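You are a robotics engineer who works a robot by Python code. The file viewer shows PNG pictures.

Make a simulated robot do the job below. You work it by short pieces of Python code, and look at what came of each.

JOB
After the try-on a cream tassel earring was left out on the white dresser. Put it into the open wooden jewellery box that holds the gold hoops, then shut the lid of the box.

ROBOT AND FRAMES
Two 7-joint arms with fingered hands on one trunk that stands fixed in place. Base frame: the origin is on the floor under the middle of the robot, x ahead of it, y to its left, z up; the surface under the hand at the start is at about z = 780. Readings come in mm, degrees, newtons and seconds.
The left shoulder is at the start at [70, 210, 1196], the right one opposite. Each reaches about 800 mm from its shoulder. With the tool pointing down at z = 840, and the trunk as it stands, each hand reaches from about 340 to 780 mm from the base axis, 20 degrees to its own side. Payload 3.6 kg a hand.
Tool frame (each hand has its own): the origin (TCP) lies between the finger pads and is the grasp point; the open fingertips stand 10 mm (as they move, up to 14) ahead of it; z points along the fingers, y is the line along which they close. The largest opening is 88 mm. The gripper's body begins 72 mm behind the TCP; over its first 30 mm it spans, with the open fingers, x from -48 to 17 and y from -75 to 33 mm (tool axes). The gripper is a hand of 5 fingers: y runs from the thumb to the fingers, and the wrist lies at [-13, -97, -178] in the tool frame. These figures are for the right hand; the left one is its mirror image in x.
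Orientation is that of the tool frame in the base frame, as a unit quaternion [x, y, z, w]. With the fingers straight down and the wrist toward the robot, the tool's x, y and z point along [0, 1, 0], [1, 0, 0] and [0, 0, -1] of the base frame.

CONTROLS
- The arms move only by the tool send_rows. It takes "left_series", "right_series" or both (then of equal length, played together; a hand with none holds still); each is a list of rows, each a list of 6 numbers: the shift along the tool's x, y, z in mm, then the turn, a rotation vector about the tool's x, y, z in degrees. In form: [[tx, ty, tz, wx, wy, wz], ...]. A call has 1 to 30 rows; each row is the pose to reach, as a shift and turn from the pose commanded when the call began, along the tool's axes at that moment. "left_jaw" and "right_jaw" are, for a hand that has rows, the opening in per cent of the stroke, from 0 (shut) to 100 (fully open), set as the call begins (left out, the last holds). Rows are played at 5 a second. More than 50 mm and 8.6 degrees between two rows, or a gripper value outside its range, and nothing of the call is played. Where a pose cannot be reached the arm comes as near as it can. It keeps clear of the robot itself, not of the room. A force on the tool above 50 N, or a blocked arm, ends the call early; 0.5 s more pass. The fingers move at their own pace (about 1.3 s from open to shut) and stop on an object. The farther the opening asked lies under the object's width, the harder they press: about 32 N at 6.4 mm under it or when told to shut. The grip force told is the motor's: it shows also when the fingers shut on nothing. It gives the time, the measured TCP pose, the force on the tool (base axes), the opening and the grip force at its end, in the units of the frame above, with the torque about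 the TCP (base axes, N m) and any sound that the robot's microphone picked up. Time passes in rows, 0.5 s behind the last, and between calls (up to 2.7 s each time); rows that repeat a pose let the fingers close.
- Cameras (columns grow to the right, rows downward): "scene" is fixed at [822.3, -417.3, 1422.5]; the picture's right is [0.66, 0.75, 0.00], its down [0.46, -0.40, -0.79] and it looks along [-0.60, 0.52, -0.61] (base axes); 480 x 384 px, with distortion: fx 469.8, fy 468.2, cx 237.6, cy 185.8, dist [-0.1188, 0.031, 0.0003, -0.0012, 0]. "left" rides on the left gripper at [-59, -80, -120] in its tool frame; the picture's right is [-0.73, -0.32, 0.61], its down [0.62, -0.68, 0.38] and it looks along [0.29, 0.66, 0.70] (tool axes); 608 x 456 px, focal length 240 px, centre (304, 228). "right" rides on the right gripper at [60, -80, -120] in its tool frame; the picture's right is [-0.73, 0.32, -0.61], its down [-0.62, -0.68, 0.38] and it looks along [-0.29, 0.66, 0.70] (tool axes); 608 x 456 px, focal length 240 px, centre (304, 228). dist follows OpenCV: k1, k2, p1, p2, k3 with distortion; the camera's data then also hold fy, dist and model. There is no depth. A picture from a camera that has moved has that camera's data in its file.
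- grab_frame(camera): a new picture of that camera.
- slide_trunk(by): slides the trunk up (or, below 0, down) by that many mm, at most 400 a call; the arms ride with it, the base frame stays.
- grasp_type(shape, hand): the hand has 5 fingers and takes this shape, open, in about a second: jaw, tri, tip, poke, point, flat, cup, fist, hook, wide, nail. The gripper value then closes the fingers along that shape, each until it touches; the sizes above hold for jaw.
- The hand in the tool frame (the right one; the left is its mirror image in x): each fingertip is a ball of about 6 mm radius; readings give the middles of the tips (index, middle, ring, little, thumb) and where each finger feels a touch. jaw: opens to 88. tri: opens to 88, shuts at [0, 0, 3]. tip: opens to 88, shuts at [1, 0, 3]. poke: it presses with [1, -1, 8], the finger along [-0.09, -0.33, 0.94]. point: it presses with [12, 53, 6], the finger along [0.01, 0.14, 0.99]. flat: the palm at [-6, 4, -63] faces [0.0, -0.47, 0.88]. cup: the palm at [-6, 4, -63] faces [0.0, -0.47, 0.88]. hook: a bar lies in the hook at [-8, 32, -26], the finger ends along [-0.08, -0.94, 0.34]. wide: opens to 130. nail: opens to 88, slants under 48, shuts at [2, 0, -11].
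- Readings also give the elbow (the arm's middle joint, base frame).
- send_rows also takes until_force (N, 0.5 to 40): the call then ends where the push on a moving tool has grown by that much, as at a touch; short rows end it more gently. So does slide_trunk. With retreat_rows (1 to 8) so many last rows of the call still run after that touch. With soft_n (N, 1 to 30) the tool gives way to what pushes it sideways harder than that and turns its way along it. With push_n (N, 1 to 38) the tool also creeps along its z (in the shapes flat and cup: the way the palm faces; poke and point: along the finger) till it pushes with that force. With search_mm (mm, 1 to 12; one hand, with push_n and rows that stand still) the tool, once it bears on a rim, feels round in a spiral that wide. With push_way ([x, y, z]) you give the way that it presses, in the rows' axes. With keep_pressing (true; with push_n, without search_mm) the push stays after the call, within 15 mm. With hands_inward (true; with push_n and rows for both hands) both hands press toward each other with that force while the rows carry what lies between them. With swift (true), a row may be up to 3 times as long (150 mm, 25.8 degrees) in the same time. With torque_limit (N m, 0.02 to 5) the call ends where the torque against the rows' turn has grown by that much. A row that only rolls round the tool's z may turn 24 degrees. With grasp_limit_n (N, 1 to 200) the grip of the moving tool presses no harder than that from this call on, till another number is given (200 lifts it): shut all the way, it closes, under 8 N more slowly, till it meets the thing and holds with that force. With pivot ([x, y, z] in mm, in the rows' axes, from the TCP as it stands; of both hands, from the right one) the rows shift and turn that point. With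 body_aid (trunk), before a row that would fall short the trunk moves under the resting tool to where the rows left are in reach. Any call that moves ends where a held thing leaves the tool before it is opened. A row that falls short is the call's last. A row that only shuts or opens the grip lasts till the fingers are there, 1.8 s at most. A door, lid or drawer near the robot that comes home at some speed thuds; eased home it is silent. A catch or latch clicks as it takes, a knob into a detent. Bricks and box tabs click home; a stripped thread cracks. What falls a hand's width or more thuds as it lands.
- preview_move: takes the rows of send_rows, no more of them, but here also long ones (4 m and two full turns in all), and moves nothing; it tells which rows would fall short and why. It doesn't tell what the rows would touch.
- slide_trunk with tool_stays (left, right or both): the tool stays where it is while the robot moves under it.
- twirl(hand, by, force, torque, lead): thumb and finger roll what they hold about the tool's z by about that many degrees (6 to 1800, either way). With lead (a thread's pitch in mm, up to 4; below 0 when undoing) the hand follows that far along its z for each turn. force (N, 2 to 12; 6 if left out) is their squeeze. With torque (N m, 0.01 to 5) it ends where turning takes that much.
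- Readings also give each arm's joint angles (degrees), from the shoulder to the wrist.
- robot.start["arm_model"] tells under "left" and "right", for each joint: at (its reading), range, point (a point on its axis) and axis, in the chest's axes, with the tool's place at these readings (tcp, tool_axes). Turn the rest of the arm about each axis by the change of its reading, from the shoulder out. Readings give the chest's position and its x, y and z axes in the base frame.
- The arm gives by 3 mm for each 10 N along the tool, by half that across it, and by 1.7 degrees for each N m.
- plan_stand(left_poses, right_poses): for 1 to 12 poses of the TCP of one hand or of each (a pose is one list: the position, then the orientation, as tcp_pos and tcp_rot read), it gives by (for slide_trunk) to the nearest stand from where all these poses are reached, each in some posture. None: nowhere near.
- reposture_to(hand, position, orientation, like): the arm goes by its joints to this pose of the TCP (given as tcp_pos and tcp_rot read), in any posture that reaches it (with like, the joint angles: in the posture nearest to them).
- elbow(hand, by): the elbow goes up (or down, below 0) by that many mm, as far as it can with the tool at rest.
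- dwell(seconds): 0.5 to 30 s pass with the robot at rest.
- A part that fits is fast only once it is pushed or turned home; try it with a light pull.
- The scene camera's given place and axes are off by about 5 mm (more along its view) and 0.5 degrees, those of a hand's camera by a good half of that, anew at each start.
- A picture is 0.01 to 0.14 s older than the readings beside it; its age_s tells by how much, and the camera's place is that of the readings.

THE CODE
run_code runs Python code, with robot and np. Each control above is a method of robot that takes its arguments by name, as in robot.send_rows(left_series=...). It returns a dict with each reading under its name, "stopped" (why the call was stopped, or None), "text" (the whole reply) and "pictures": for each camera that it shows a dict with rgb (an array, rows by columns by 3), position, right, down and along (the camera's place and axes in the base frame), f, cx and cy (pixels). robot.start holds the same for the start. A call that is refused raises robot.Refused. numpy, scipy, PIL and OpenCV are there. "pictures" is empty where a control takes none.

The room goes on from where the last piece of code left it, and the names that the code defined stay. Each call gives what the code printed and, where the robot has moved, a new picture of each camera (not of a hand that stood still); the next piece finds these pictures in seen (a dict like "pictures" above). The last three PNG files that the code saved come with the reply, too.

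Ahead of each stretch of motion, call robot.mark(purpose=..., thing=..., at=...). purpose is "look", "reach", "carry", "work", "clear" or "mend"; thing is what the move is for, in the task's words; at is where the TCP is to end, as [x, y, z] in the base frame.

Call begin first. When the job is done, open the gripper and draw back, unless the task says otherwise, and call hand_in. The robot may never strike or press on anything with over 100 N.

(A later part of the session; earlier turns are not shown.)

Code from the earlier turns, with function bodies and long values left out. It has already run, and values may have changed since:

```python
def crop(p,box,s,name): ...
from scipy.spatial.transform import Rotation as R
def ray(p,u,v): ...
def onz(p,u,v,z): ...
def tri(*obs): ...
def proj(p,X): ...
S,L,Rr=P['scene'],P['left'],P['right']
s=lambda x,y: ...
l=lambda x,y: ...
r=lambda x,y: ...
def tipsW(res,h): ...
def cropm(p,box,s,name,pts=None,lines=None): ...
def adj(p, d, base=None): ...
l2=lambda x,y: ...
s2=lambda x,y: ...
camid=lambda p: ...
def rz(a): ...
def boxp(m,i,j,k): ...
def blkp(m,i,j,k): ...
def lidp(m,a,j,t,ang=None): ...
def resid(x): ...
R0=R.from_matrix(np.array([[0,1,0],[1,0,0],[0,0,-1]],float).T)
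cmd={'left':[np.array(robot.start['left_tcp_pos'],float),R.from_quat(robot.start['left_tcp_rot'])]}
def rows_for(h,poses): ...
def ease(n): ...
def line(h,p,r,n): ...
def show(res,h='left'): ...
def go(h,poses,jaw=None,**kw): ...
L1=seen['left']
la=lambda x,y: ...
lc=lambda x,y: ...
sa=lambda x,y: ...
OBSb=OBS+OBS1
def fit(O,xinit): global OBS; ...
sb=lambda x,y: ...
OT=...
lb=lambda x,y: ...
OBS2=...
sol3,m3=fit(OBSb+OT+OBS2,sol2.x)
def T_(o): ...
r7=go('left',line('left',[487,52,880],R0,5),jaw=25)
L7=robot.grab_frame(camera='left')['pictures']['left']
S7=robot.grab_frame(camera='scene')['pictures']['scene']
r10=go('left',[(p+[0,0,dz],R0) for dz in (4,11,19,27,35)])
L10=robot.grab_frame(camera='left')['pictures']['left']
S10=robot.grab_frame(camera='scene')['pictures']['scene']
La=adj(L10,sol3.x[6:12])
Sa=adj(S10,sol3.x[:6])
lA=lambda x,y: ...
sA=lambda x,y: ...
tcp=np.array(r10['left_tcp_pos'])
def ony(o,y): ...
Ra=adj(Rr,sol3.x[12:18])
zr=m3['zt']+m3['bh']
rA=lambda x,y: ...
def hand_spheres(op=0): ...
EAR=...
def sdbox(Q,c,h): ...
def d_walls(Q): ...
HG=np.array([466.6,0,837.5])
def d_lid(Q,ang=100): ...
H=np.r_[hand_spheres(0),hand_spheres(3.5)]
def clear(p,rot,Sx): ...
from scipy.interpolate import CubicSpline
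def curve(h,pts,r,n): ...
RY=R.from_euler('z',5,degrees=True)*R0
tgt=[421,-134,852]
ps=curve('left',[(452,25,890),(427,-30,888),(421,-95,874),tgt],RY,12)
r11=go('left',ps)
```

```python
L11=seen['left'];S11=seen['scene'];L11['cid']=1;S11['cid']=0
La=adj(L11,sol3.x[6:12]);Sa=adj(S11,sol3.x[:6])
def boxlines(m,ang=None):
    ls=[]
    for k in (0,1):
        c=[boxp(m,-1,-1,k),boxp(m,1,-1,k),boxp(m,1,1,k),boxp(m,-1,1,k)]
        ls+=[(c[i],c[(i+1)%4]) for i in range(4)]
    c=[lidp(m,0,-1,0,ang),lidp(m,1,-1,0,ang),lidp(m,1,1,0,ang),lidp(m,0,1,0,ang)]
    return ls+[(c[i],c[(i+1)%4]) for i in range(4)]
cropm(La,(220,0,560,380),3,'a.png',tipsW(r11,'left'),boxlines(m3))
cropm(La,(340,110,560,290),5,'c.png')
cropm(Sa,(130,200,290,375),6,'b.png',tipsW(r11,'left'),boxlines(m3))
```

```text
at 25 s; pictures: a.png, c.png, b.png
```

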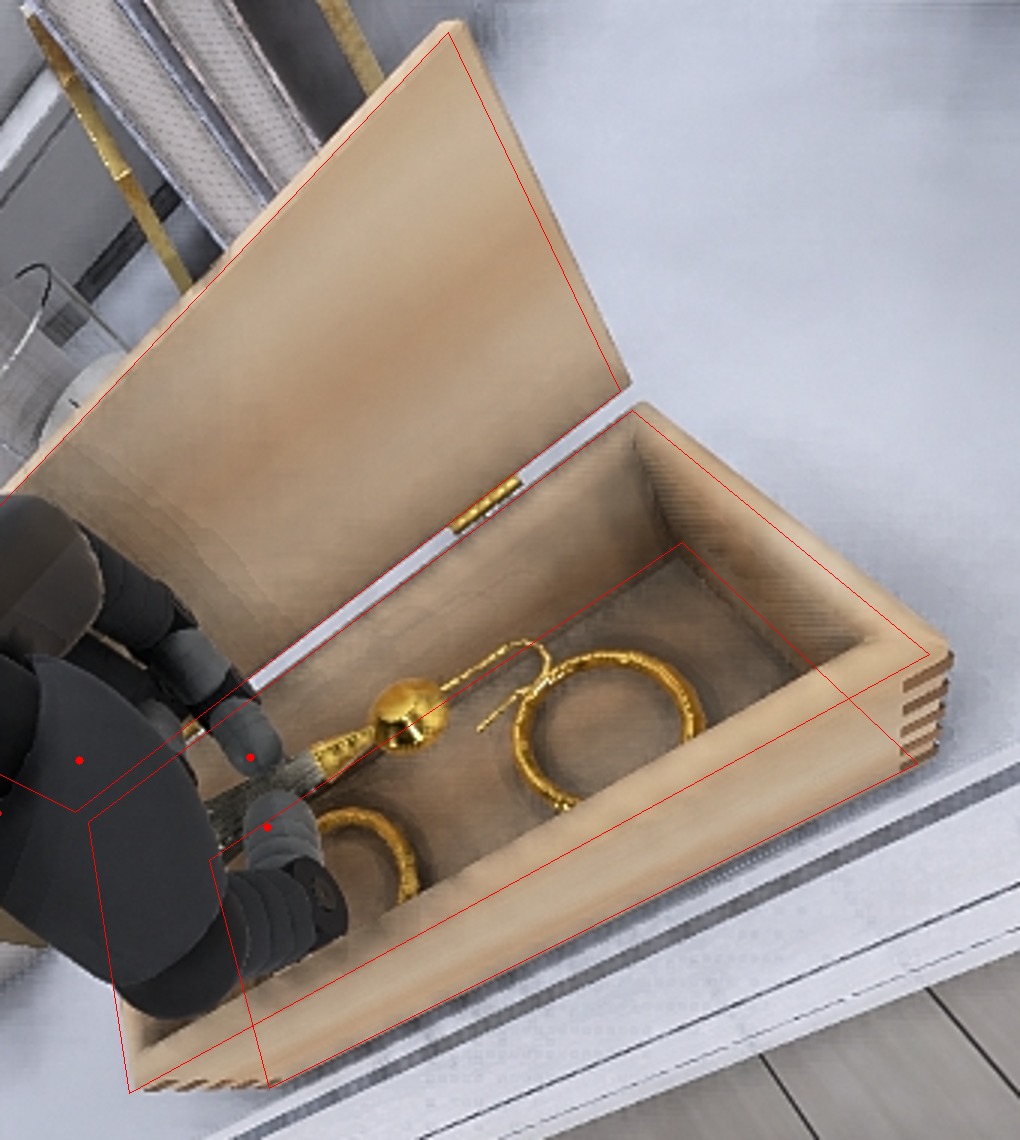

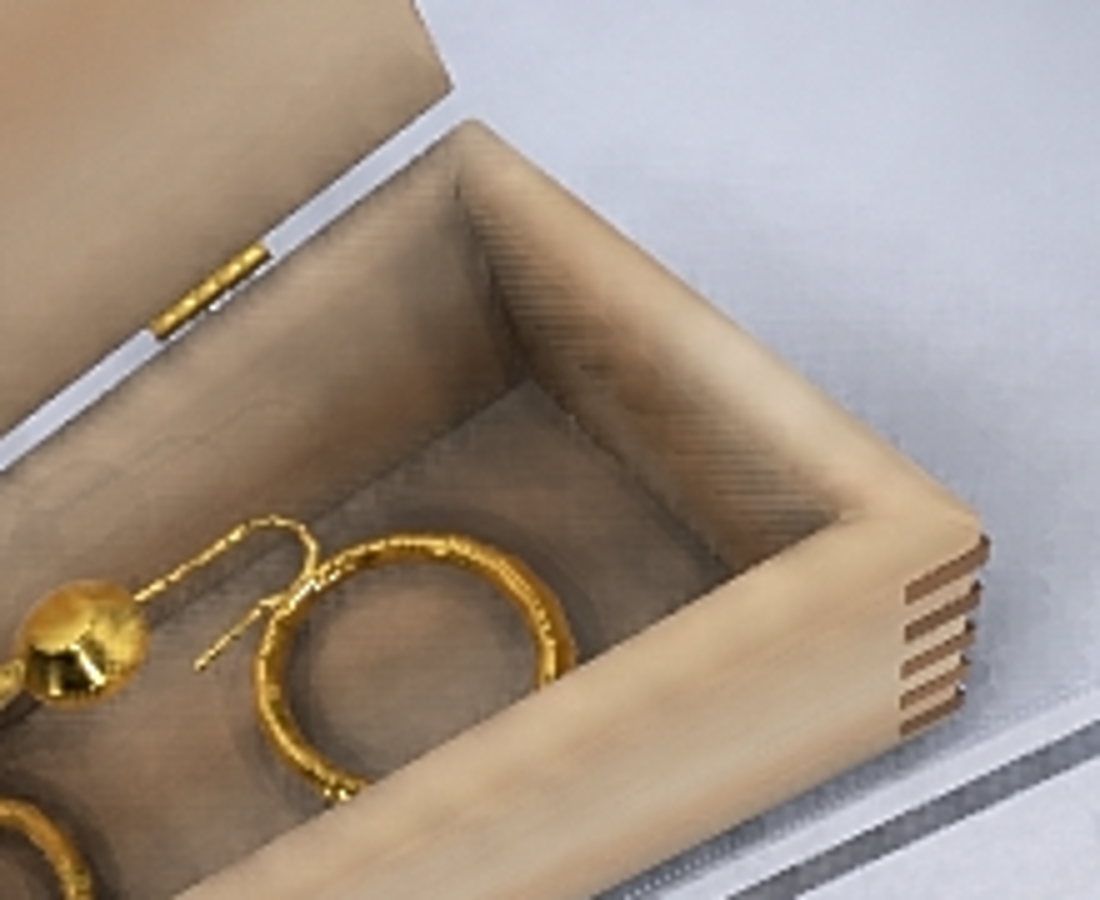

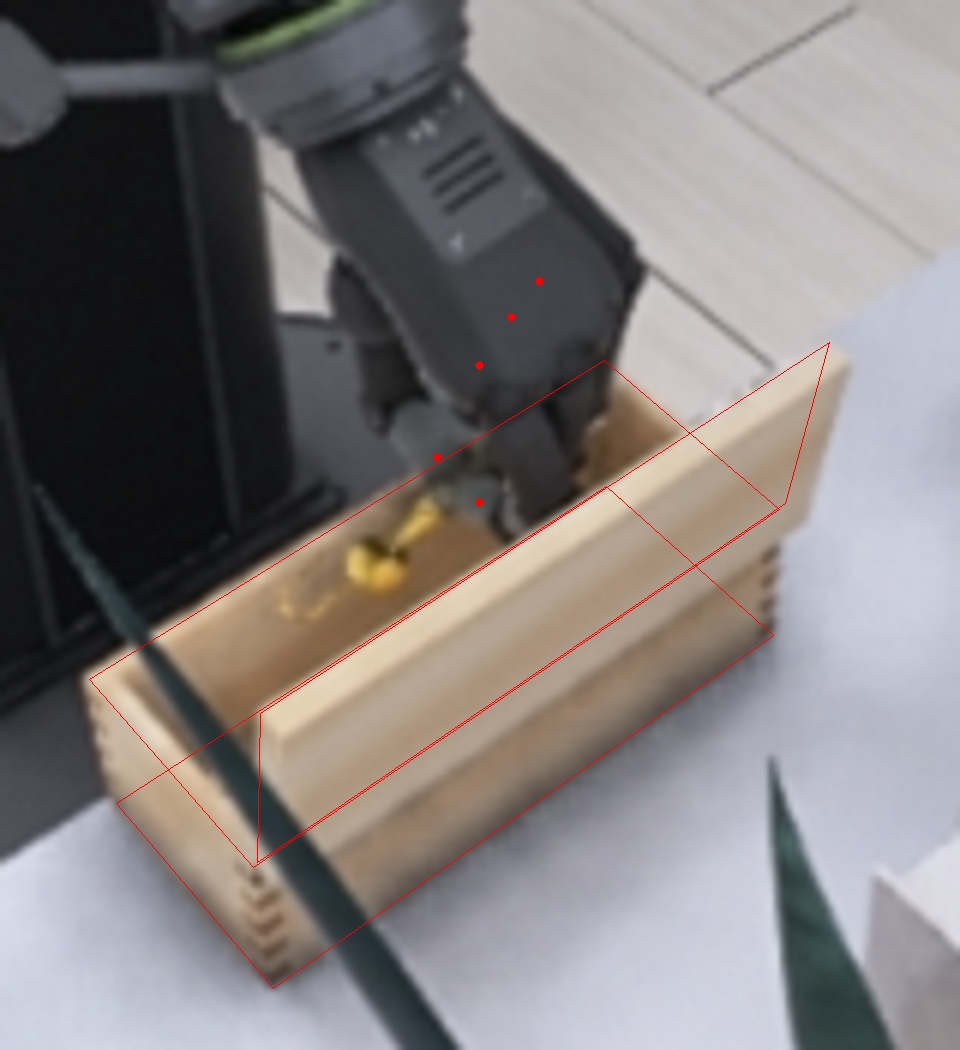

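```python
ld=lambda x,y:(L11,340+x/5-.5,110+y/5-.5); le=lambda x,y:(L11,220+x/3-.5,y/3-.5)
OBS3=[(lambda m:boxp(m,1,-1,1),[ld(472,115)],1),(lambda m:boxp(m,-1,-1,1),[ld(992,528)],1),(lambda m:boxp(m,-1,-1,0),[ld(962,712)],1),
(lambda m:lidp(m,0,-1,0),[ld(456,88)],1),(lambda m:lidp(m,1,-1,0),[le(464,22)],1.5),(lambda m:boxp(m,-1,1,1),[le(128,1090)],1.5),(lambda m:boxp(m,-1,1,0),[le(280,1086)],1.5)]
sol4,m4=fit(OBSb+OT+OBS2+OBS3,sol3.x)
La=adj(L11,sol4.x[6:12]); zr=m4['zt']+m4['bh']
print('rim',zr,'inner near',onz(La,*ld(850,518)[1:],zr),onz(La,*ld(180,893)[1:],zr),'inner far',onz(La,*ld(458,175)[1:],zr))
print('dresser edge',onz(La,*ld(1095,690)[1:],m4['zt']),onz(La,*le(215,1135)[1:],m4['zt']))
Ra=adj(Rr,sol4.x[12:18])
print('hinge',tri((La,*ld(212,290)[1:]),(Ra,716/5-.5,90+762/5-.5)), tri((adj(L1,sol4.x[6:12]),*lc(452,565)[1:]),(Ra,372/5-.5,90+535/5-.5)))
print('floor corner',tri((La,*ld(532,380)[1:]),(La,*ld(532,380)[1:]),(Ra,735/5-.5,90+892/5-.5)))
```

```text
[[  0.21  -0.37 -11.96   0.13  -0.42  -0.41]
 [ -2.03   3.71   6.22  -0.34  -0.08   0.47]
 [  4.14  -0.8    0.72   0.13   0.31  -0.02]]
{'zt': 778.1, 'bx': 429.6, 'by': -151.0, 'byaw': 0.2, 'bw': 74.6, 'bl': 175.5, 'bh': 55.2, 'kx': 490.2, 'ky': 50.0, 'kyaw': 0.5, 'kw': 33.3, 'kl': 49.4, 'kh': 77.2, 'ang': 99.8, 'lt': 8.0, 'hx': 2.4, 'hz': 3.4, 'ballx': 490.3, 'bally': 22.8, 'ballz': 856.9, 'conex': 489.4, 'coney': 38.3, 'conez': 861.4, 'tx': 489.3, 'ty': 92.5, 'tz': 861.8}
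[ 0.2 -0.3  0.3  0.1  0.1  0.3 -0.3  0.  -0.   1.1 -0.5 -0.3 -1.2 -0.8
 -1.9 -2.3 -1.8  0.7  0.6 -0.6 -1.3 -1.6  0.8 -0.   0.7  0.5 -1.6  2.5
  1.3 -2.4  1.2  0.1 -0.1 -2.4  0.4 -1.2 -1.2 -1.   1.9  2.5 -1.7 -0.4
  2.4  2.1 -0.4  0.3  0.6  1.6 -0.1 -0.4]
rim 833.3552331400839 inner near [ 399.22219758 -232.15095896  833.35523314] [ 399.53795755 -158.49376675  833.35523314] inner far [ 461.06568644 -232.47000929  833.35523314]
dresser edge [ 388.50254444 -250.30394116  778.12128409] [387.76596175 -38.78999769 778.12128409]
hinge (array([ 467.9, -201.6,  836.6]), [0.0, 0.0]) (array([ 467.5, -100.4,  837.5]), [0.1, 0.1])
floor corner (array([ 450.7, -228.2,  799.8]), [0.2, 0.2, 0.3])
at 25 s; pictures: none, as the robot has not moved
```

```python
tgt=[422.5,-134,824.5]
robot.mark(purpose='carry',thing='cream tassel earring',at=tgt)
r12=go('left',line('left',tgt,RY,7),until_force=2.5); show(r12)
L12=robot.grab_frame(camera='left')['pictures']['left'];S12=robot.grab_frame(camera='scene')['pictures']['scene']
cropm(adj(L12,sol4.x[6:12]),(220,140,460,380),5,'a.png',tipsW(r12,'left'))
cropm(adj(S12,sol4.x[:6]),(130,200,290,375),6,'b.png',tipsW(r12,'left'))
```

```text
stopped stopped in row 7 (left hand): the force on the tool changed by as much as was asked; the commanded pose now lies on the row's line, as far along as the tool got
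  time_s 27.3
  left_tcp_pos [424.3, -134.7, 829.2]
  left_tcp_rot [0.677, 0.736, -0.002, 0.0]
  left_ft_force [0.2, -0.6, 0.2]
  left_torque [-0.03, -0.01, -0.01]
  left_opening 5.8
  left_finger_force 5.4
  left_shape nail
  left_fingertips [[-3.1, 6.9, -10.0], [6.5, -1.6, -47.9], [20.4, -4.0, -53.6], [31.5, -5.2, -57.9], [-1.8, -10.4, -12.6]]
  left_touch [[-1.0, 2.6, -6.3], None, None, None, [0.3, -8.4, -7.8]]
  left_joint angles [81.7, -10.0, -117.5, 90.5, 45.5, -80.3, 120.6]
  left_elbow [363.5, 131.4, 1136.7]
  left joints allow a turn about the tool's z of [90.0, -20.0]
  chest position [4.1, -2.2, 1194.5]
at 27 s; pictures: scene, left, a.png, b.png
```

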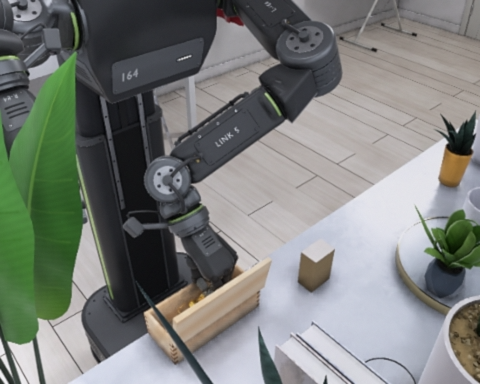

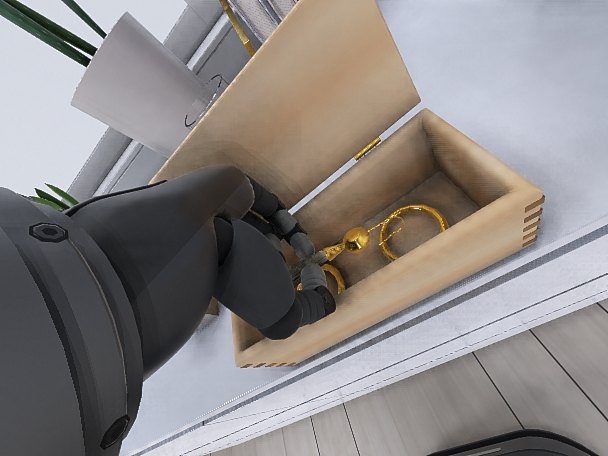

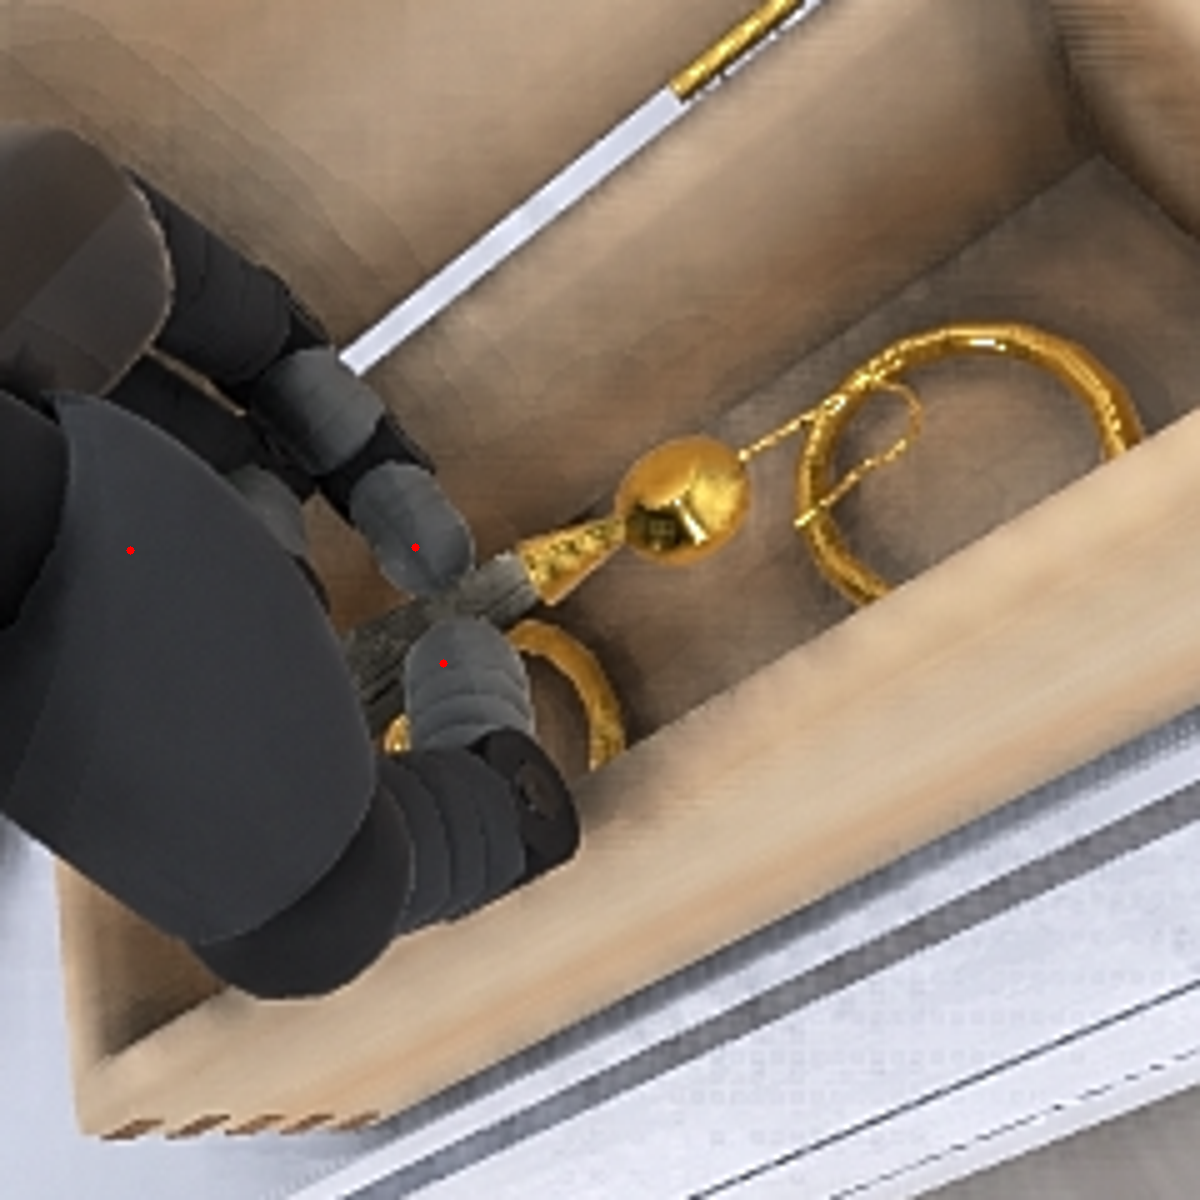

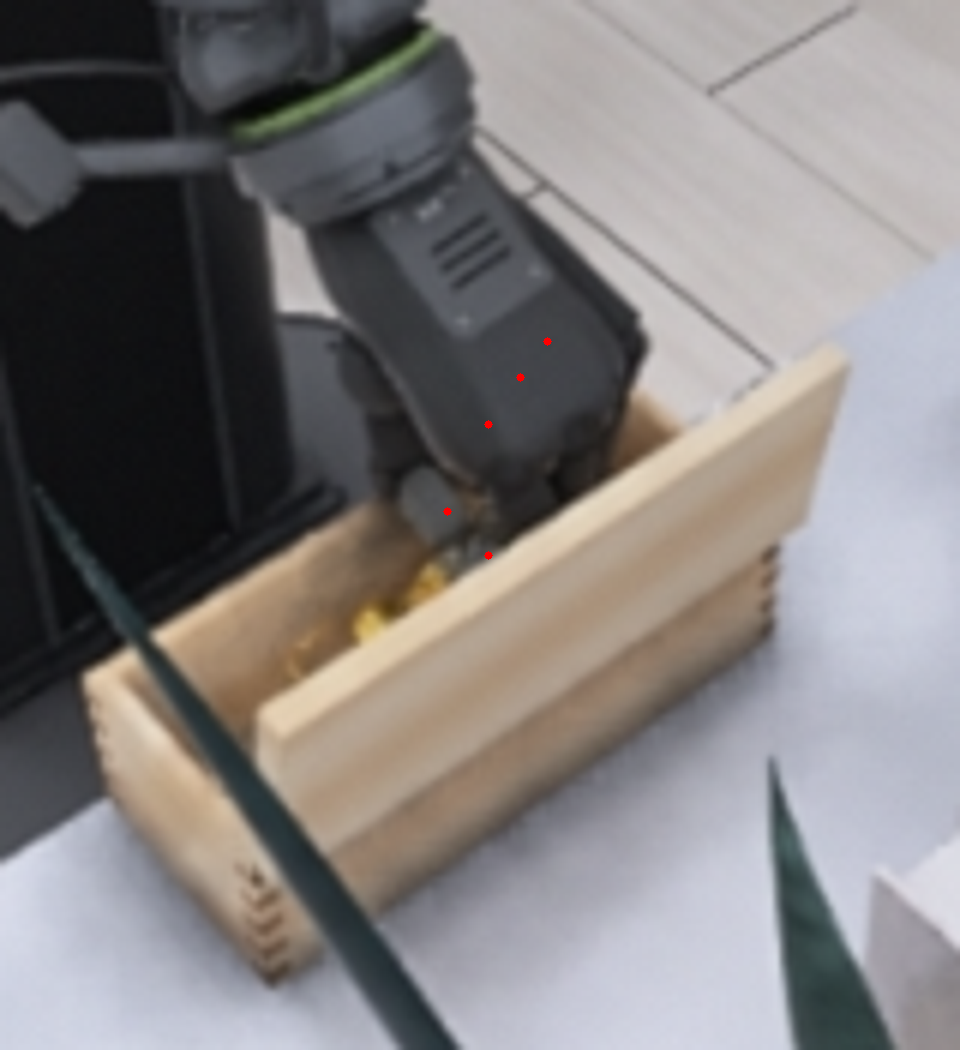

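```python
cmd['left']=[np.array(r12['left_tcp_pos']),RY]
tgt=cmd['left'][0]+[-1.5,0,1]
robot.mark(purpose='clear',thing='cream tassel earring',at=tgt.tolist())
r13=go('left',[(tgt,RY)]*2,jaw=19); show(r13)
L13=robot.grab_frame(camera='left')['pictures']['left']
cropm(adj(L13,sol4.x[6:12]),(220,140,460,380),5,'a.png',tipsW(r13,'left'))
```

```text
stopped None
  time_s 28.2
  left_tcp_pos [421.3, -133.6, 829.9]
  left_tcp_rot [0.677, 0.736, -0.002, 0.0]
  left_ft_force [1.2, 1.1, 1.6]
  left_torque [0.0, 0.07, 0.02]
  left_opening 15.0
  left_finger_force 0.1
  left_shape nail
  left_fingertips [[-2.9, 12.2, -10.4], [6.5, -1.6, -47.9], [20.4, -4.0, -53.6], [31.5, -5.2, -57.9], [-2.0, -13.8, -12.0]]
  left_touch [None, None, None, None, [-0.9, -24.4, -7.9]]
  left_joint angles [81.8, -10.0, -117.4, 90.9, 45.5, -80.6, 120.8]
  left_elbow [361.4, 131.2, 1141.0]
  left joints allow a turn about the tool's z of [90.0, -20.0]
  chest position [3.8, -1.9, 1194.6]
at 28 s; pictures: scene, left, a.png
```

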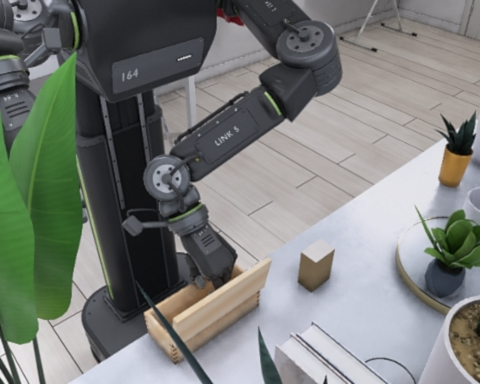

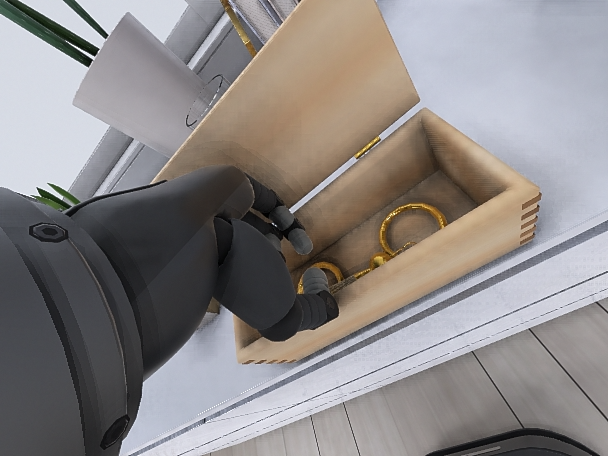

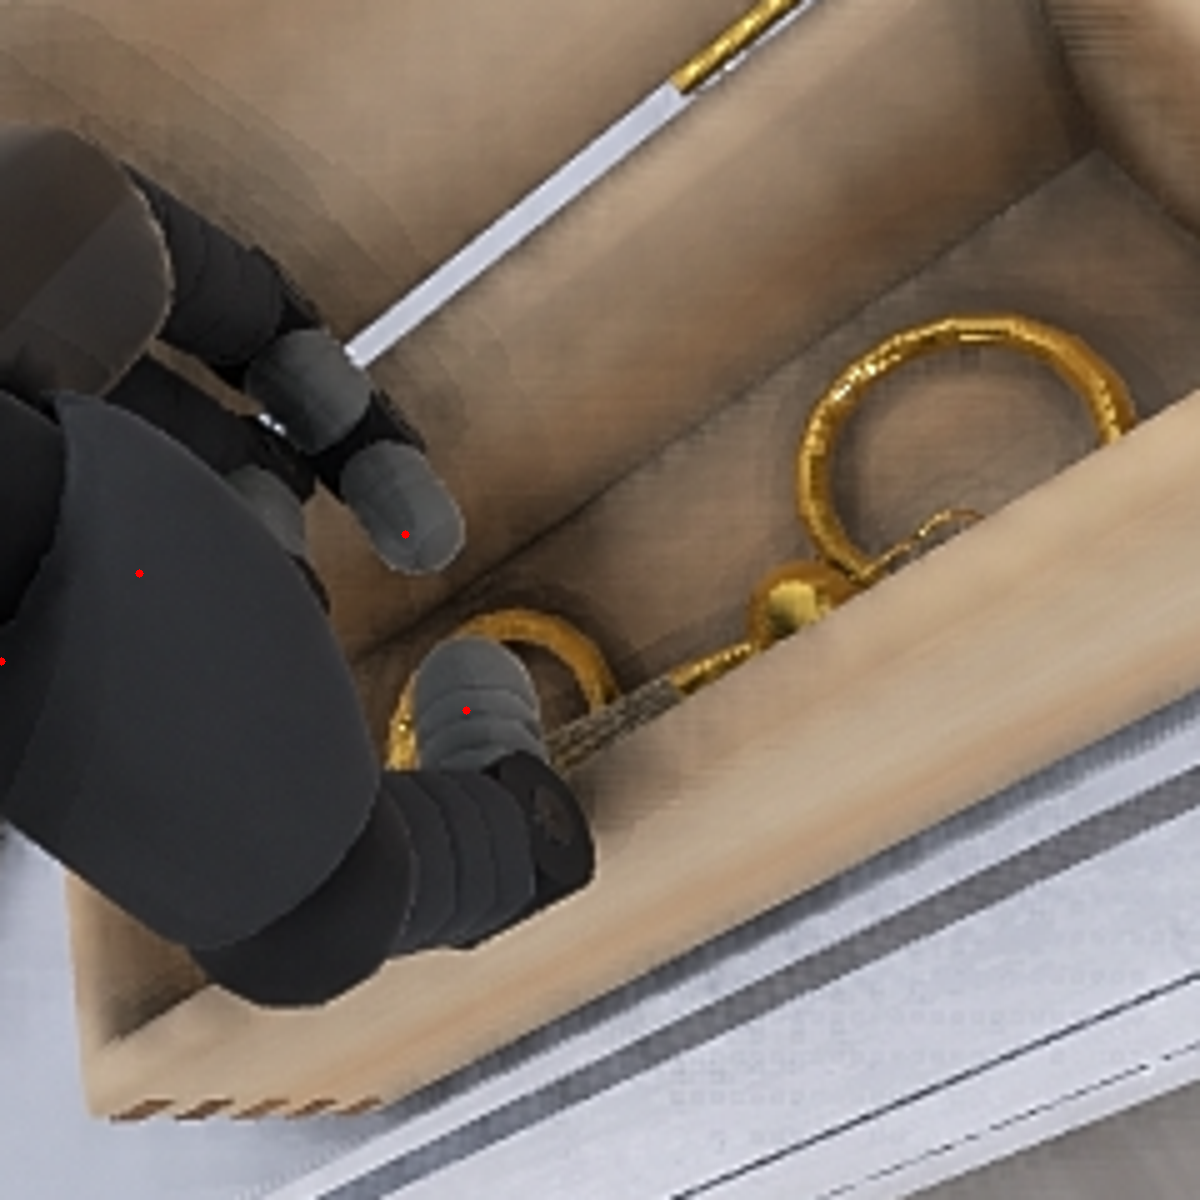

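```python
La=adj(L7,sol3.x[6:12]);Sa=adj(S7,sol3.x[:6]); tcp=np.array(r7['left_tcp_pos'])
lB=lambda x,y:(La,240+x/6-.5,170+y/6-.5); sB=lambda x,y:(Sa,280+x/8-.5,170+y/8-.5)
for nm,a,b in [('mid DIP hub',(268,500),(342,477)),('thumb IP hub',(570,843),(167,432)),('idx DIP hub',(330,300),(412,608)),('idx PIP hub',(210,172),(470,575))]:
    X,e=tri(lB(*a),sB(*b)); print(nm,np.round(X-tcp,1),e)
cmd['left']=[np.array(r13['left_tcp_pos']),RY]
def RR(rho,yaw=0,tilt=0): return R.from_euler('y',-rho,degrees=True)*R.from_euler('z',yaw,degrees=True)*R.from_euler('x',-tilt,degrees=True)*R0
for y in (-100,-130):
  for rho,yaw in ((35,0),(45,0),(45,-15),(55,-15)):
    t=robot.preview_move(left_series=rows_for('left',[([425,-130,900],R0),([470,y,925],R0),([484,y,892],R0),([445,y,890],RR(rho*.3,yaw*.3)),([415,y,870],RR(rho*.7,yaw*.7)),([400,y,835],RR(rho,yaw))]))['text']
    print(y,rho,yaw,t.split('left fingertips')[0])
```

```text
mid DIP hub [ 2.5  0.5 26.3] [0.1, 0.1]
thumb IP hub [-36.6  -9.   17.7] [0.2, 0.2]
idx DIP hub [29.9 -7.6 14. ] [0.3, 0.3]
idx PIP hub [40.9 -7.3 30. ] [1.4, 1.4]
-100 35 0 left hand would fall short: row 5, 6 (row 5: the arm would meet the robot's body; short by 10.0 mm and 4.0 degrees; another posture of the arm reaches the last pose; with body_aid the robot looks for a place from which the rows are in reach)

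-100 45 0 left hand would fall short: row 5, 6 (row 5: the arm would meet the robot's body; short by 20.0 mm and 10.0 degrees; another posture of the arm reaches the last pose; with body_aid the robot looks for a place from which the rows are in reach)

-100 45 -15 left hand would fall short: row 5, 6 (row 5: joint 2, 6 at its end (1 is at the shoulder); short by 16.0 mm and 8.0 degrees; another posture of the arm reaches the last pose; with body_aid the robot looks for a place from which the rows are in reach)

-100 55 -15 left hand would fall short: row 5, 6 (row 5: joint 2, 6 at its end (1 is at the shoulder); short by 23.0 mm and 15.0 degrees; another posture of the arm reaches the last pose; with body_aid the robot looks for a place from which the rows are in reach)

-130 35 0 left hand would fall short: row 5, 6 (row 5: joint 2, 6 at its end (1 is at the shoulder); short by 14.0 mm and 5.0 degrees; another posture of the arm reaches the last pose; with body_aid the robot looks for a place from which the rows are in reach)

-130 45 0 left hand would fall short: row 5, 6 (row 5: joint 2, 6 at its end (1 is at the shoulder); short by 23.0 mm and 11.0 degrees; another posture of the arm reaches the last pose; with body_aid the robot looks for a place from which the rows are in reach)

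-130 45 -15 left hand would fall short: row 5, 6 (row 5: joint 2, 6 at its end (1 is at the shoulder); short by 18.0 mm and 9.0 degrees; another posture of the arm reaches the last pose; with body_aid the robot looks for a place from which the rows are in reach)

-130 55 -15 left hand would fall short: row 5, 6 (row 5: joint 2, 6 at its end (1 is at the shoulder); short by 25.0 mm and 16.0 degrees; another posture of the arm reaches the last pose; with body_aid the robot looks for a place from which the rows are in reach)
at 28 s; pictures: scene
```

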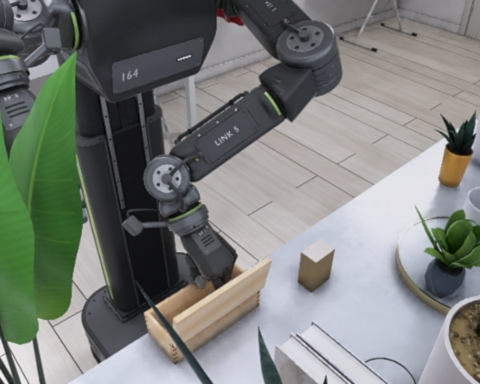

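```python
def ok(poses,h='left'):
    t=robot.preview_move(**{h+'_series':rows_for(h,poses)})['text'].split(h+' fingertips')[0]
    if 'every row' in t: return 'OK'
    i=t.find('('); return t[i:t.find('; another') if '; another' in t else i+90][:110]
for y in (-90,):
  for rho in (20,30,40):
    for yaw in (0,-15,-30):
      for tilt in (0,15,30):
        f=lambda k:RR(rho*k,yaw*k,tilt*k)
        print(y,rho,yaw,tilt,ok([([425,-125,900],R0),([470,y,925],R0),([484,y,892],R0),([445,y,890],f(.3)),([420,y,870],f(.7)),([410,y,835],f(1))]))
```

```text
-90 20 0 0 (row 6: joint 2, 6 at its end (1 is at the shoulder); short by 6.0 mm and 1.0 degrees
-90 20 0 15 OK
-90 20 0 30 OK
-90 20 -15 0 OK
-90 20 -15 15 OK
-90 20 -15 30 OK
-90 20 -30 0 OK
-90 20 -30 15 OK
-90 20 -30 30 OK
-90 30 0 0 (row 6: joint 2, 6 at its end (1 is at the shoulder); short by 37.0 mm and 9.0 degrees
-90 30 0 15 (row 6: joint 2, 3, 6 at its end (1 is at the shoulder); short by 26.0 mm and 7.0 degrees
-90 30 0 30 (row 6: joint 3, 6, 7 at its end (1 is at the shoulder); short by 31.0 mm and 11.0 degrees
-90 30 -15 0 (row 6: joint 2, 6 at its end (1 is at the shoulder); short by 25.0 mm and 7.0 degrees
-90 30 -15 15 (row 6: joint 3, 6 at its end (1 is at the shoulder); short by 14.0 mm and 4.0 degrees
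-90 30 -15 30 OK
-90 30 -30 0 (row 6: joint 2, 3, 6 at its end (1 is at the shoulder); short by 9.0 mm and 3.0 degrees
-90 30 -30 15 OK
-90 30 -30 30 OK
-90 40 0 0 (row 5: joint 2, 6 at its end (1 is at the shoulder); short by 12.0 mm and 6.0 degrees
-90 40 0 15 (row 5: joint 2, 6 at its end (1 is at the shoulder); short by 8.0 mm and 4.0 degrees
-90 40 0 30 (row 5: joint 3, 6, 7 at its end (1 is at the shoulder); short by 8.0 mm and 5.0 degrees
-90 40 -15 0 (row 5: joint 2, 6 at its end (1 is at the shoulder); short by 8.0 mm and 4.0 degrees
-90 40 -15 15 (row 6: joint 2, 3, 6 at its end (1 is at the shoulder); short by 37.0 mm and 13.0 degrees
-90 40 -15 30 (row 6: joint 3, 6 at its end (1 is at the shoulder); short by 37.0 mm and 14.0 degrees
-90 40 -30 0 (row 6: joint 2, 6 at its end (1 is at the shoulder); short by 38.0 mm and 17.0 degrees
-90 40 -30 15 (row 6: joint 3, 6 at its end (1 is at the shoulder); short by 24.0 mm and 9.0 degrees
-90 40 -30 30 OK
at 28 s; pictures: scene
```

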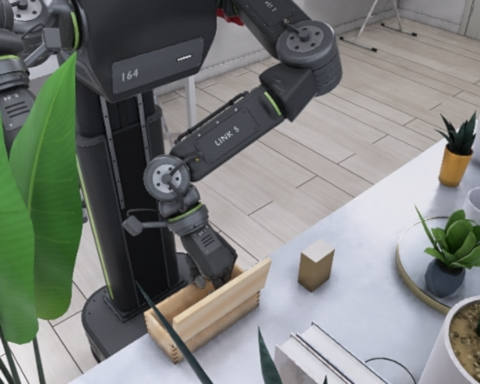

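```python
HG=np.array([468,0,838.])
H0=hand_spheres(4.5)
RA=RR(5,-5,0)
tgt=[487,-95,917]
ps=curve('left',[(422,-131,862),(429,-121,902),(456,-106,922),tgt],RA,10)
for p,r_ in ps: print(np.round(p),np.round(clear(p,r_*R0.inv(),H0),1))
print(ok(ps+[([487,-95,893],RA)]))
```

```text
[ 421. -133.  833.] [6.2 6.6]
[ 422. -133.  844.] [15.8  8.4]
[ 422. -131.  859.] [31.1 11.2]
[ 423. -128.  880.] [50.9 14.3]
[ 428. -122.  900.] [71.4 18.7]
[ 442. -113.  916.] [86.1 16.2]
[ 459. -105.  922.] [92.4 17.6]
[474. -99. 921.] [90.6 14.9]
[484. -96. 918.] [87.8 14. ]
[487. -95. 917.] [86.8 14. ]
OK
at 28 s; pictures: scene
```

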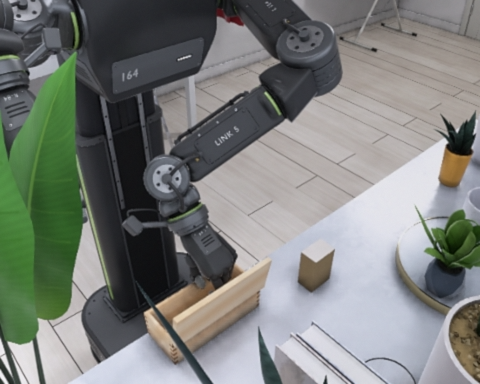

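```python
robot.mark(purpose='reach',thing='lid of the jewellery box',at=tgt)
r14=go('left',ps); show(r14)
L14=robot.grab_frame(camera='left')['pictures']['left'];S14=robot.grab_frame(camera='scene')['pictures']['scene']
cropm(adj(L14,sol4.x[6:12]),(220,120,540,420),4,'a.png',tipsW(r14,'left'),boxlines(m4))
cropm(adj(S14,sol4.x[:6]),(190,190,300,320),8,'b.png',tipsW(r14,'left'),boxlines(m4))
```

```text
stopped None
  time_s 30.7
  left_tcp_pos [488.1, -95.7, 916.9]
  left_tcp_rot [0.737, 0.675, 0.03, 0.028]
  left_ft_force [0.4, -0.6, -0.5]
  left_torque [0.0, 0.02, 0.02]
  left_opening 16.9
  left_finger_force 0.1
  left_shape nail
  left_fingertips [[-2.0, 14.3, -10.0], [5.9, -2.4, -39.7], [20.9, -5.2, -47.0], [30.8, -6.4, -51.8], [-2.0, -15.8, -11.5]]
  left_joint angles [97.1, 0.7, -116.7, 99.7, 48.2, -71.2, 109.9]
  left_elbow [377.4, 188.7, 1215.6]
  left joints allow a turn about the tool's z of [70.0, -50.0]
  chest position [1.9, -1.4, 1193.9]
at 31 s; pictures: scene, left, a.png, b.png
```

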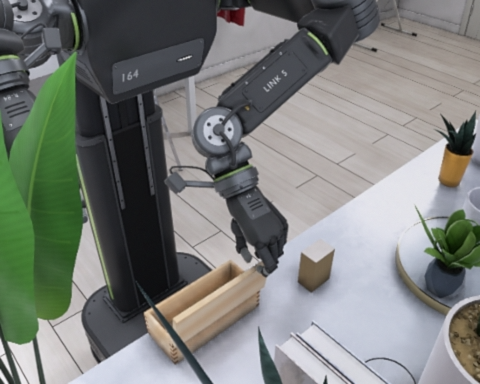

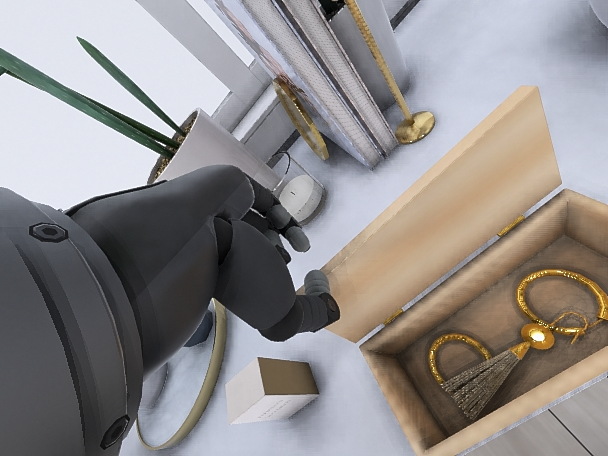

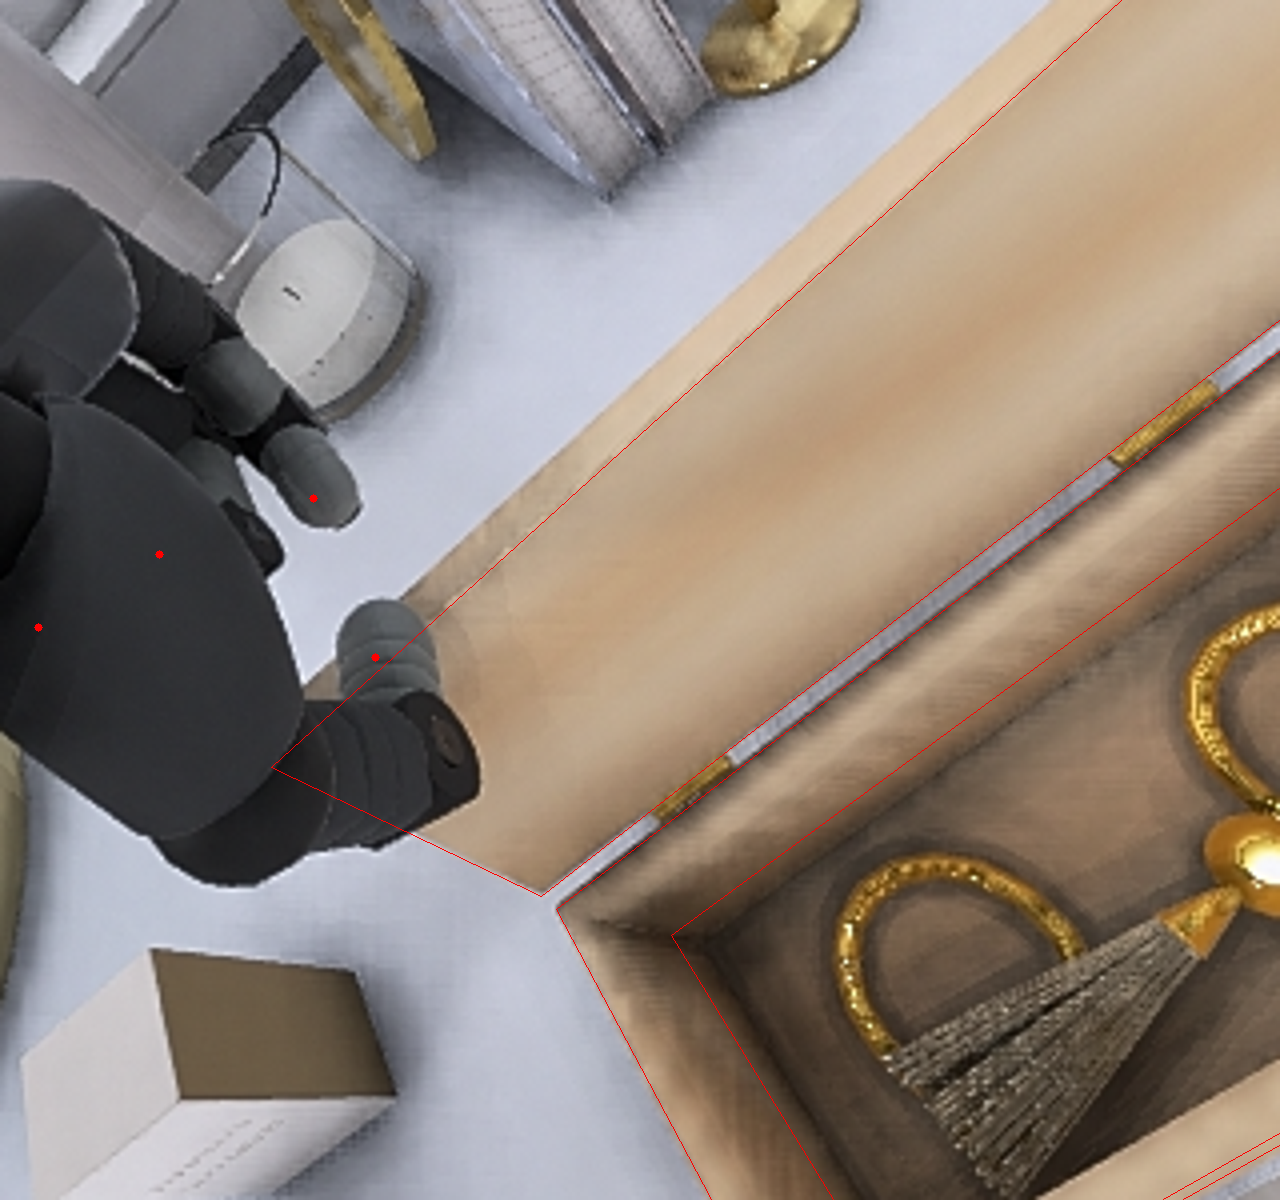

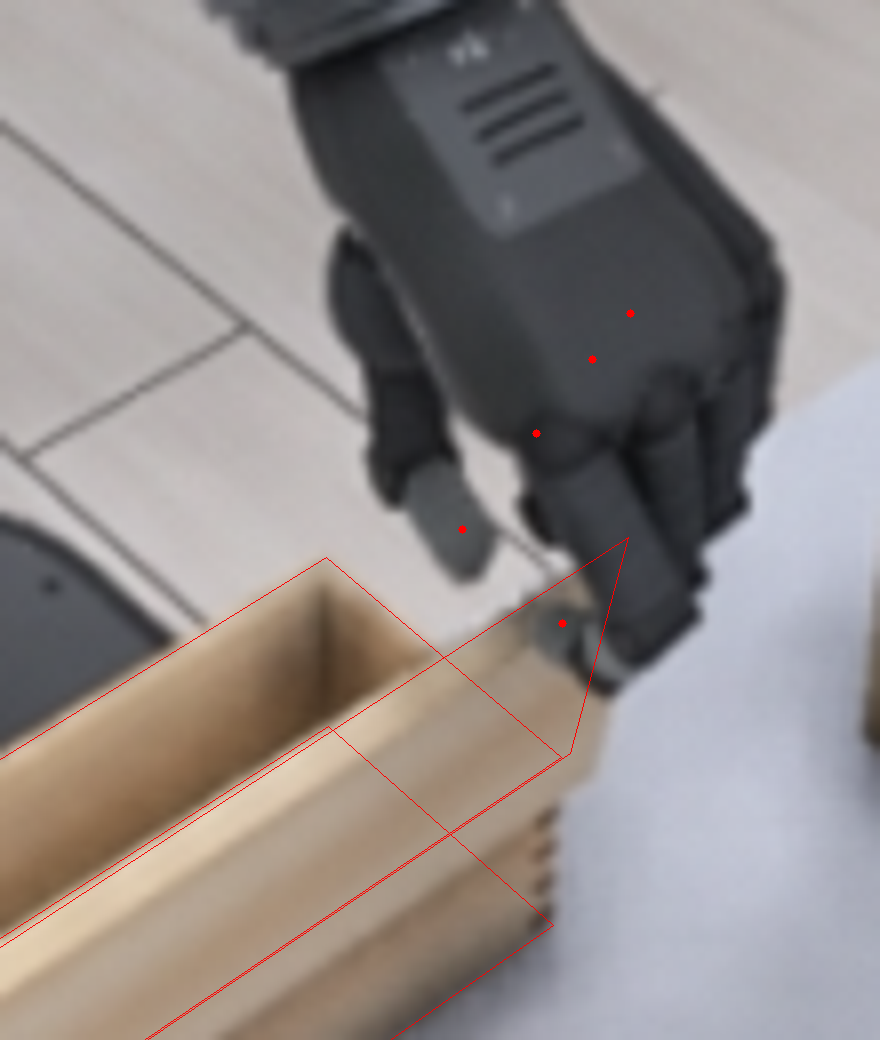

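```python
Sa=adj(S14,sol4.x[:6]); sC=lambda x,y:(Sa,190+x/8-.5,190+y/8-.5)
tcp=np.array(r14['left_tcp_pos']); Rm=R.from_quat(r14['left_tcp_rot'])*R0.inv()
for nm,b,dy in [('mid PIP',(678,572),7),('mid MCP',(668,400),7),('ring PIP',(718,510),22),('idx PIP',(660,625),-6),('idx MCP',(568,445),-12)]:
    print(nm,np.round(Rm.inv().apply(ony(sC(*b),tcp[1]+dy)-tcp),1))
def chain(c):
    out=[]
    for (a,ra),(b,rb) in zip(c[:-1],c[1:]):
        for t in np.linspace(0,1,7): out.append(np.r_[np.array(a)*(1-t)+np.array(b)*t,(ra*(1-t)+rb*t) if t in(0,1) else min(ra,rb)])
    return np.array(out)
def parts(o):
    e=(o-22.7)/2
    th=chain([((-17.8-e,-2,11.4),6),((-36.6-e*.9,-2,17.7),7.5),((-35-e*.4,-2,45),9.5),((-32,0,80),14)])
    ix=chain([((16.8+e,-2,10.4),6),((30+e,-2,13),6.5),((41+e*.7,-3,31),7.5),((28,-10,72),9)])
    ot=np.r_[chain([((-2,6.5,39),6),((2.5,7,26),6.5),((25,8,26),7.5),((28,10,68),9)]),chain([((-6,21,46),6),((-1,21,33),6.5),((21,23,32),7.5),((25,27,72),9)]),chain([((-7,31,52),6),((-3,32,42),6.5),((15,36,42),7.5),((18,40,78),9)])]
    return th,ix,ot
def lidcl(p,r_,Sx,ang): 
    Q=(r_*R0.inv()).apply(Sx[:,:3])+p; return (d_lid(Q,ang)-Sx[:,3]).min()
def analyse(p,r_,o):
    th,ix,ot=parts(o); Rw=r_*R0.inv()
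    M=Rw.apply([-.5,-2,10.9])+p; phi=np.degrees(np.arctan2(M[2]-HG[2],-(M[0]-HG[0])))-4.5
    lo=phi
    while lo>0 and lidcl(p,r_,th,lo)>0: lo-=.5
    hi=phi
    while hi<100 and lidcl(p,r_,ix,hi)>0: hi+=.5
    T=Rw.apply(th[0,:3])+p; I=Rw.apply(ix[0,:3])+p
    Q=Rw.apply(th[:,:3])+p
    return f"p{np.round(p)} lid on thumb {lo:.1f} at index {hi:.1f} | other cl {lidcl(p,r_,ot,lo):.1f} {lidcl(p,r_,ot,hi):.1f} idx cl at lo {lidcl(p,r_,ix,lo):.1f} | rT {np.linalg.norm((T-HG)[[0,2]]):.1f} rI {np.linalg.norm((I-HG)[[0,2]]):.1f} T{np.round(T,1)} wall {(d_walls(Q-[0,0,1.3])-th[:,3]).min():.1f}"
def poseM(phi,rad,y,r_):
    M=HG+[-rad*np.cos(np.radians(phi)),y,rad*np.sin(np.radians(phi))]
    return M-(r_*R0.inv()).apply([-.5,-2,10.9]),r_
def st1(t):
    return poseM(104.5+(70-104.5)*t,np.interp(t,[0,.3,.6,1],[69.5,68.5,65.5,62]),-96,RR(5+12*t,-5-10*t,6*t))
for t in np.linspace(0,1,9): print(analyse(*st1(t),21))
```

```text
mid PIP [32.7  9.9 29.1]
mid MCP [30.7  9.7 67.4]
ring PIP [26.1 24.4 30.7]
idx PIP [42.8 -2.3 31.3]
idx MCP [28.  -9.6 66.1]
p[487. -94. 894.] lid on thumb 94.5 at index 100.0 | other cl 3.5 3.5 idx cl at lo 13.0 | rT 66.4 rI 76.1 T[469.  -94.6 904.4] wall 61.8
p[482. -94. 895.] lid on thumb 90.2 at index 100.2 | other cl 3.4 3.4 idx cl at lo 13.0 | rT 66.8 rI 75.0 T[463.9 -94.2 904.6] wall 62.0
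p[477. -94. 896.] lid on thumb 85.9 at index 96.9 | other cl 3.3 3.1 idx cl at lo 12.9 | rT 67.2 rI 73.8 T[458.8 -93.8 904.5] wall 61.9
p[472. -95. 895.] lid on thumb 81.6 at index 92.6 | other cl 2.9 1.9 idx cl at lo 12.7 | rT 67.1 rI 72.2 T[453.7 -93.5 903.5] wall 61.2
p[468. -95. 894.] lid on thumb 77.2 at index 88.2 | other cl 2.5 0.4 idx cl at lo 12.4 | rT 66.6 rI 70.2 T[448.8 -93.1 901.8] wall 60.1
p[463. -95. 892.] lid on thumb 72.4 at index 83.9 | other cl 2.9 -1.1 idx cl at lo 12.6 | rT 66.2 rI 68.2 T[444.1 -92.8 899.8] wall 59.0
p[459. -95. 890.] lid on thumb 68.1 at index 79.6 | other cl 3.1 -2.5 idx cl at lo 12.2 | rT 65.9 rI 66.4 T[439.6 -92.4 897.5] wall 57.8
p[455. -95. 888.] lid on thumb 64.3 at index 75.3 | other cl 3.0 -3.9 idx cl at lo 11.3 | rT 65.6 rI 64.5 T[435.4 -92.  895. ] wall 54.6
p[451. -95. 886.] lid on thumb 60.0 at index 70.5 | other cl 3.6 -5.7 idx cl at lo 10.8 | rT 65.3 rI 62.7 T[431.5 -91.7 892.1] wall 50.3
at 31 s; pictures: none, as the robot has not moved
```

```python
def st1(t):
    return poseM(104.3+(76-104.3)*t,np.interp(t,[0,.3,.6,1],[68,68,67,66]),-96,RR(np.interp(t,[0,.3,1],[0,2,13]),-5-7*t,0))
for t in np.linspace(0,1,9): print(analyse(*st1(t),20))
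p0,r0=st1(0)
psA=line('left',p0,r0,4); psB=[st1(t) for t in ease(8)]
print(ok(psA+psB))
```

```text
p[485. -94. 893.] lid on thumb 94.8 at index 100.3 | other cl 2.3 2.1 idx cl at lo 11.8 | rT 66.4 rI 73.1 T[468.9 -94.6 904.4] wall 61.9
p[482. -94. 894.] lid on thumb 91.3 at index 100.3 | other cl 2.7 2.3 idx cl at lo 11.8 | rT 67.1 rI 72.4 T[464.8 -94.4 905.1] wall 62.5
p[478. -94. 895.] lid on thumb 87.7 at index 97.7 | other cl 3.0 2.3 idx cl at lo 11.8 | rT 67.9 rI 71.7 T[460.7 -94.1 905.5] wall 62.9
p[474. -94. 895.] lid on thumb 84.2 at index 94.2 | other cl 3.2 2.0 idx cl at lo 11.7 | rT 68.2 rI 70.9 T[456.5 -93.9 905.2] wall 62.7
p[470. -94. 895.] lid on thumb 80.7 at index 90.7 | other cl 3.1 1.5 idx cl at lo 11.5 | rT 68.2 rI 70.1 T[452.4 -93.6 904.4] wall 62.2
p[466. -94. 894.] lid on thumb 77.1 at index 87.1 | other cl 3.1 1.0 idx cl at lo 11.4 | rT 68.3 rI 69.3 T[448.4 -93.4 903.4] wall 61.7
p[463. -94. 894.] lid on thumb 73.6 at index 83.6 | other cl 3.2 0.6 idx cl at lo 11.2 | rT 68.4 rI 68.5 T[444.4 -93.2 902.2] wall 61.3
p[459. -94. 893.] lid on thumb 70.0 at index 80.0 | other cl 3.4 0.2 idx cl at lo 11.0 | rT 68.5 rI 67.8 T[440.5 -92.9 900.7] wall 60.9
p[455. -94. 892.] lid on thumb 66.5 at index 76.5 | other cl 3.5 -0.3 idx cl at lo 10.8 | rT 68.6 rI 67.1 T[436.7 -92.7 899. ] wall 59.5
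OK
at 31 s; pictures: scene
```

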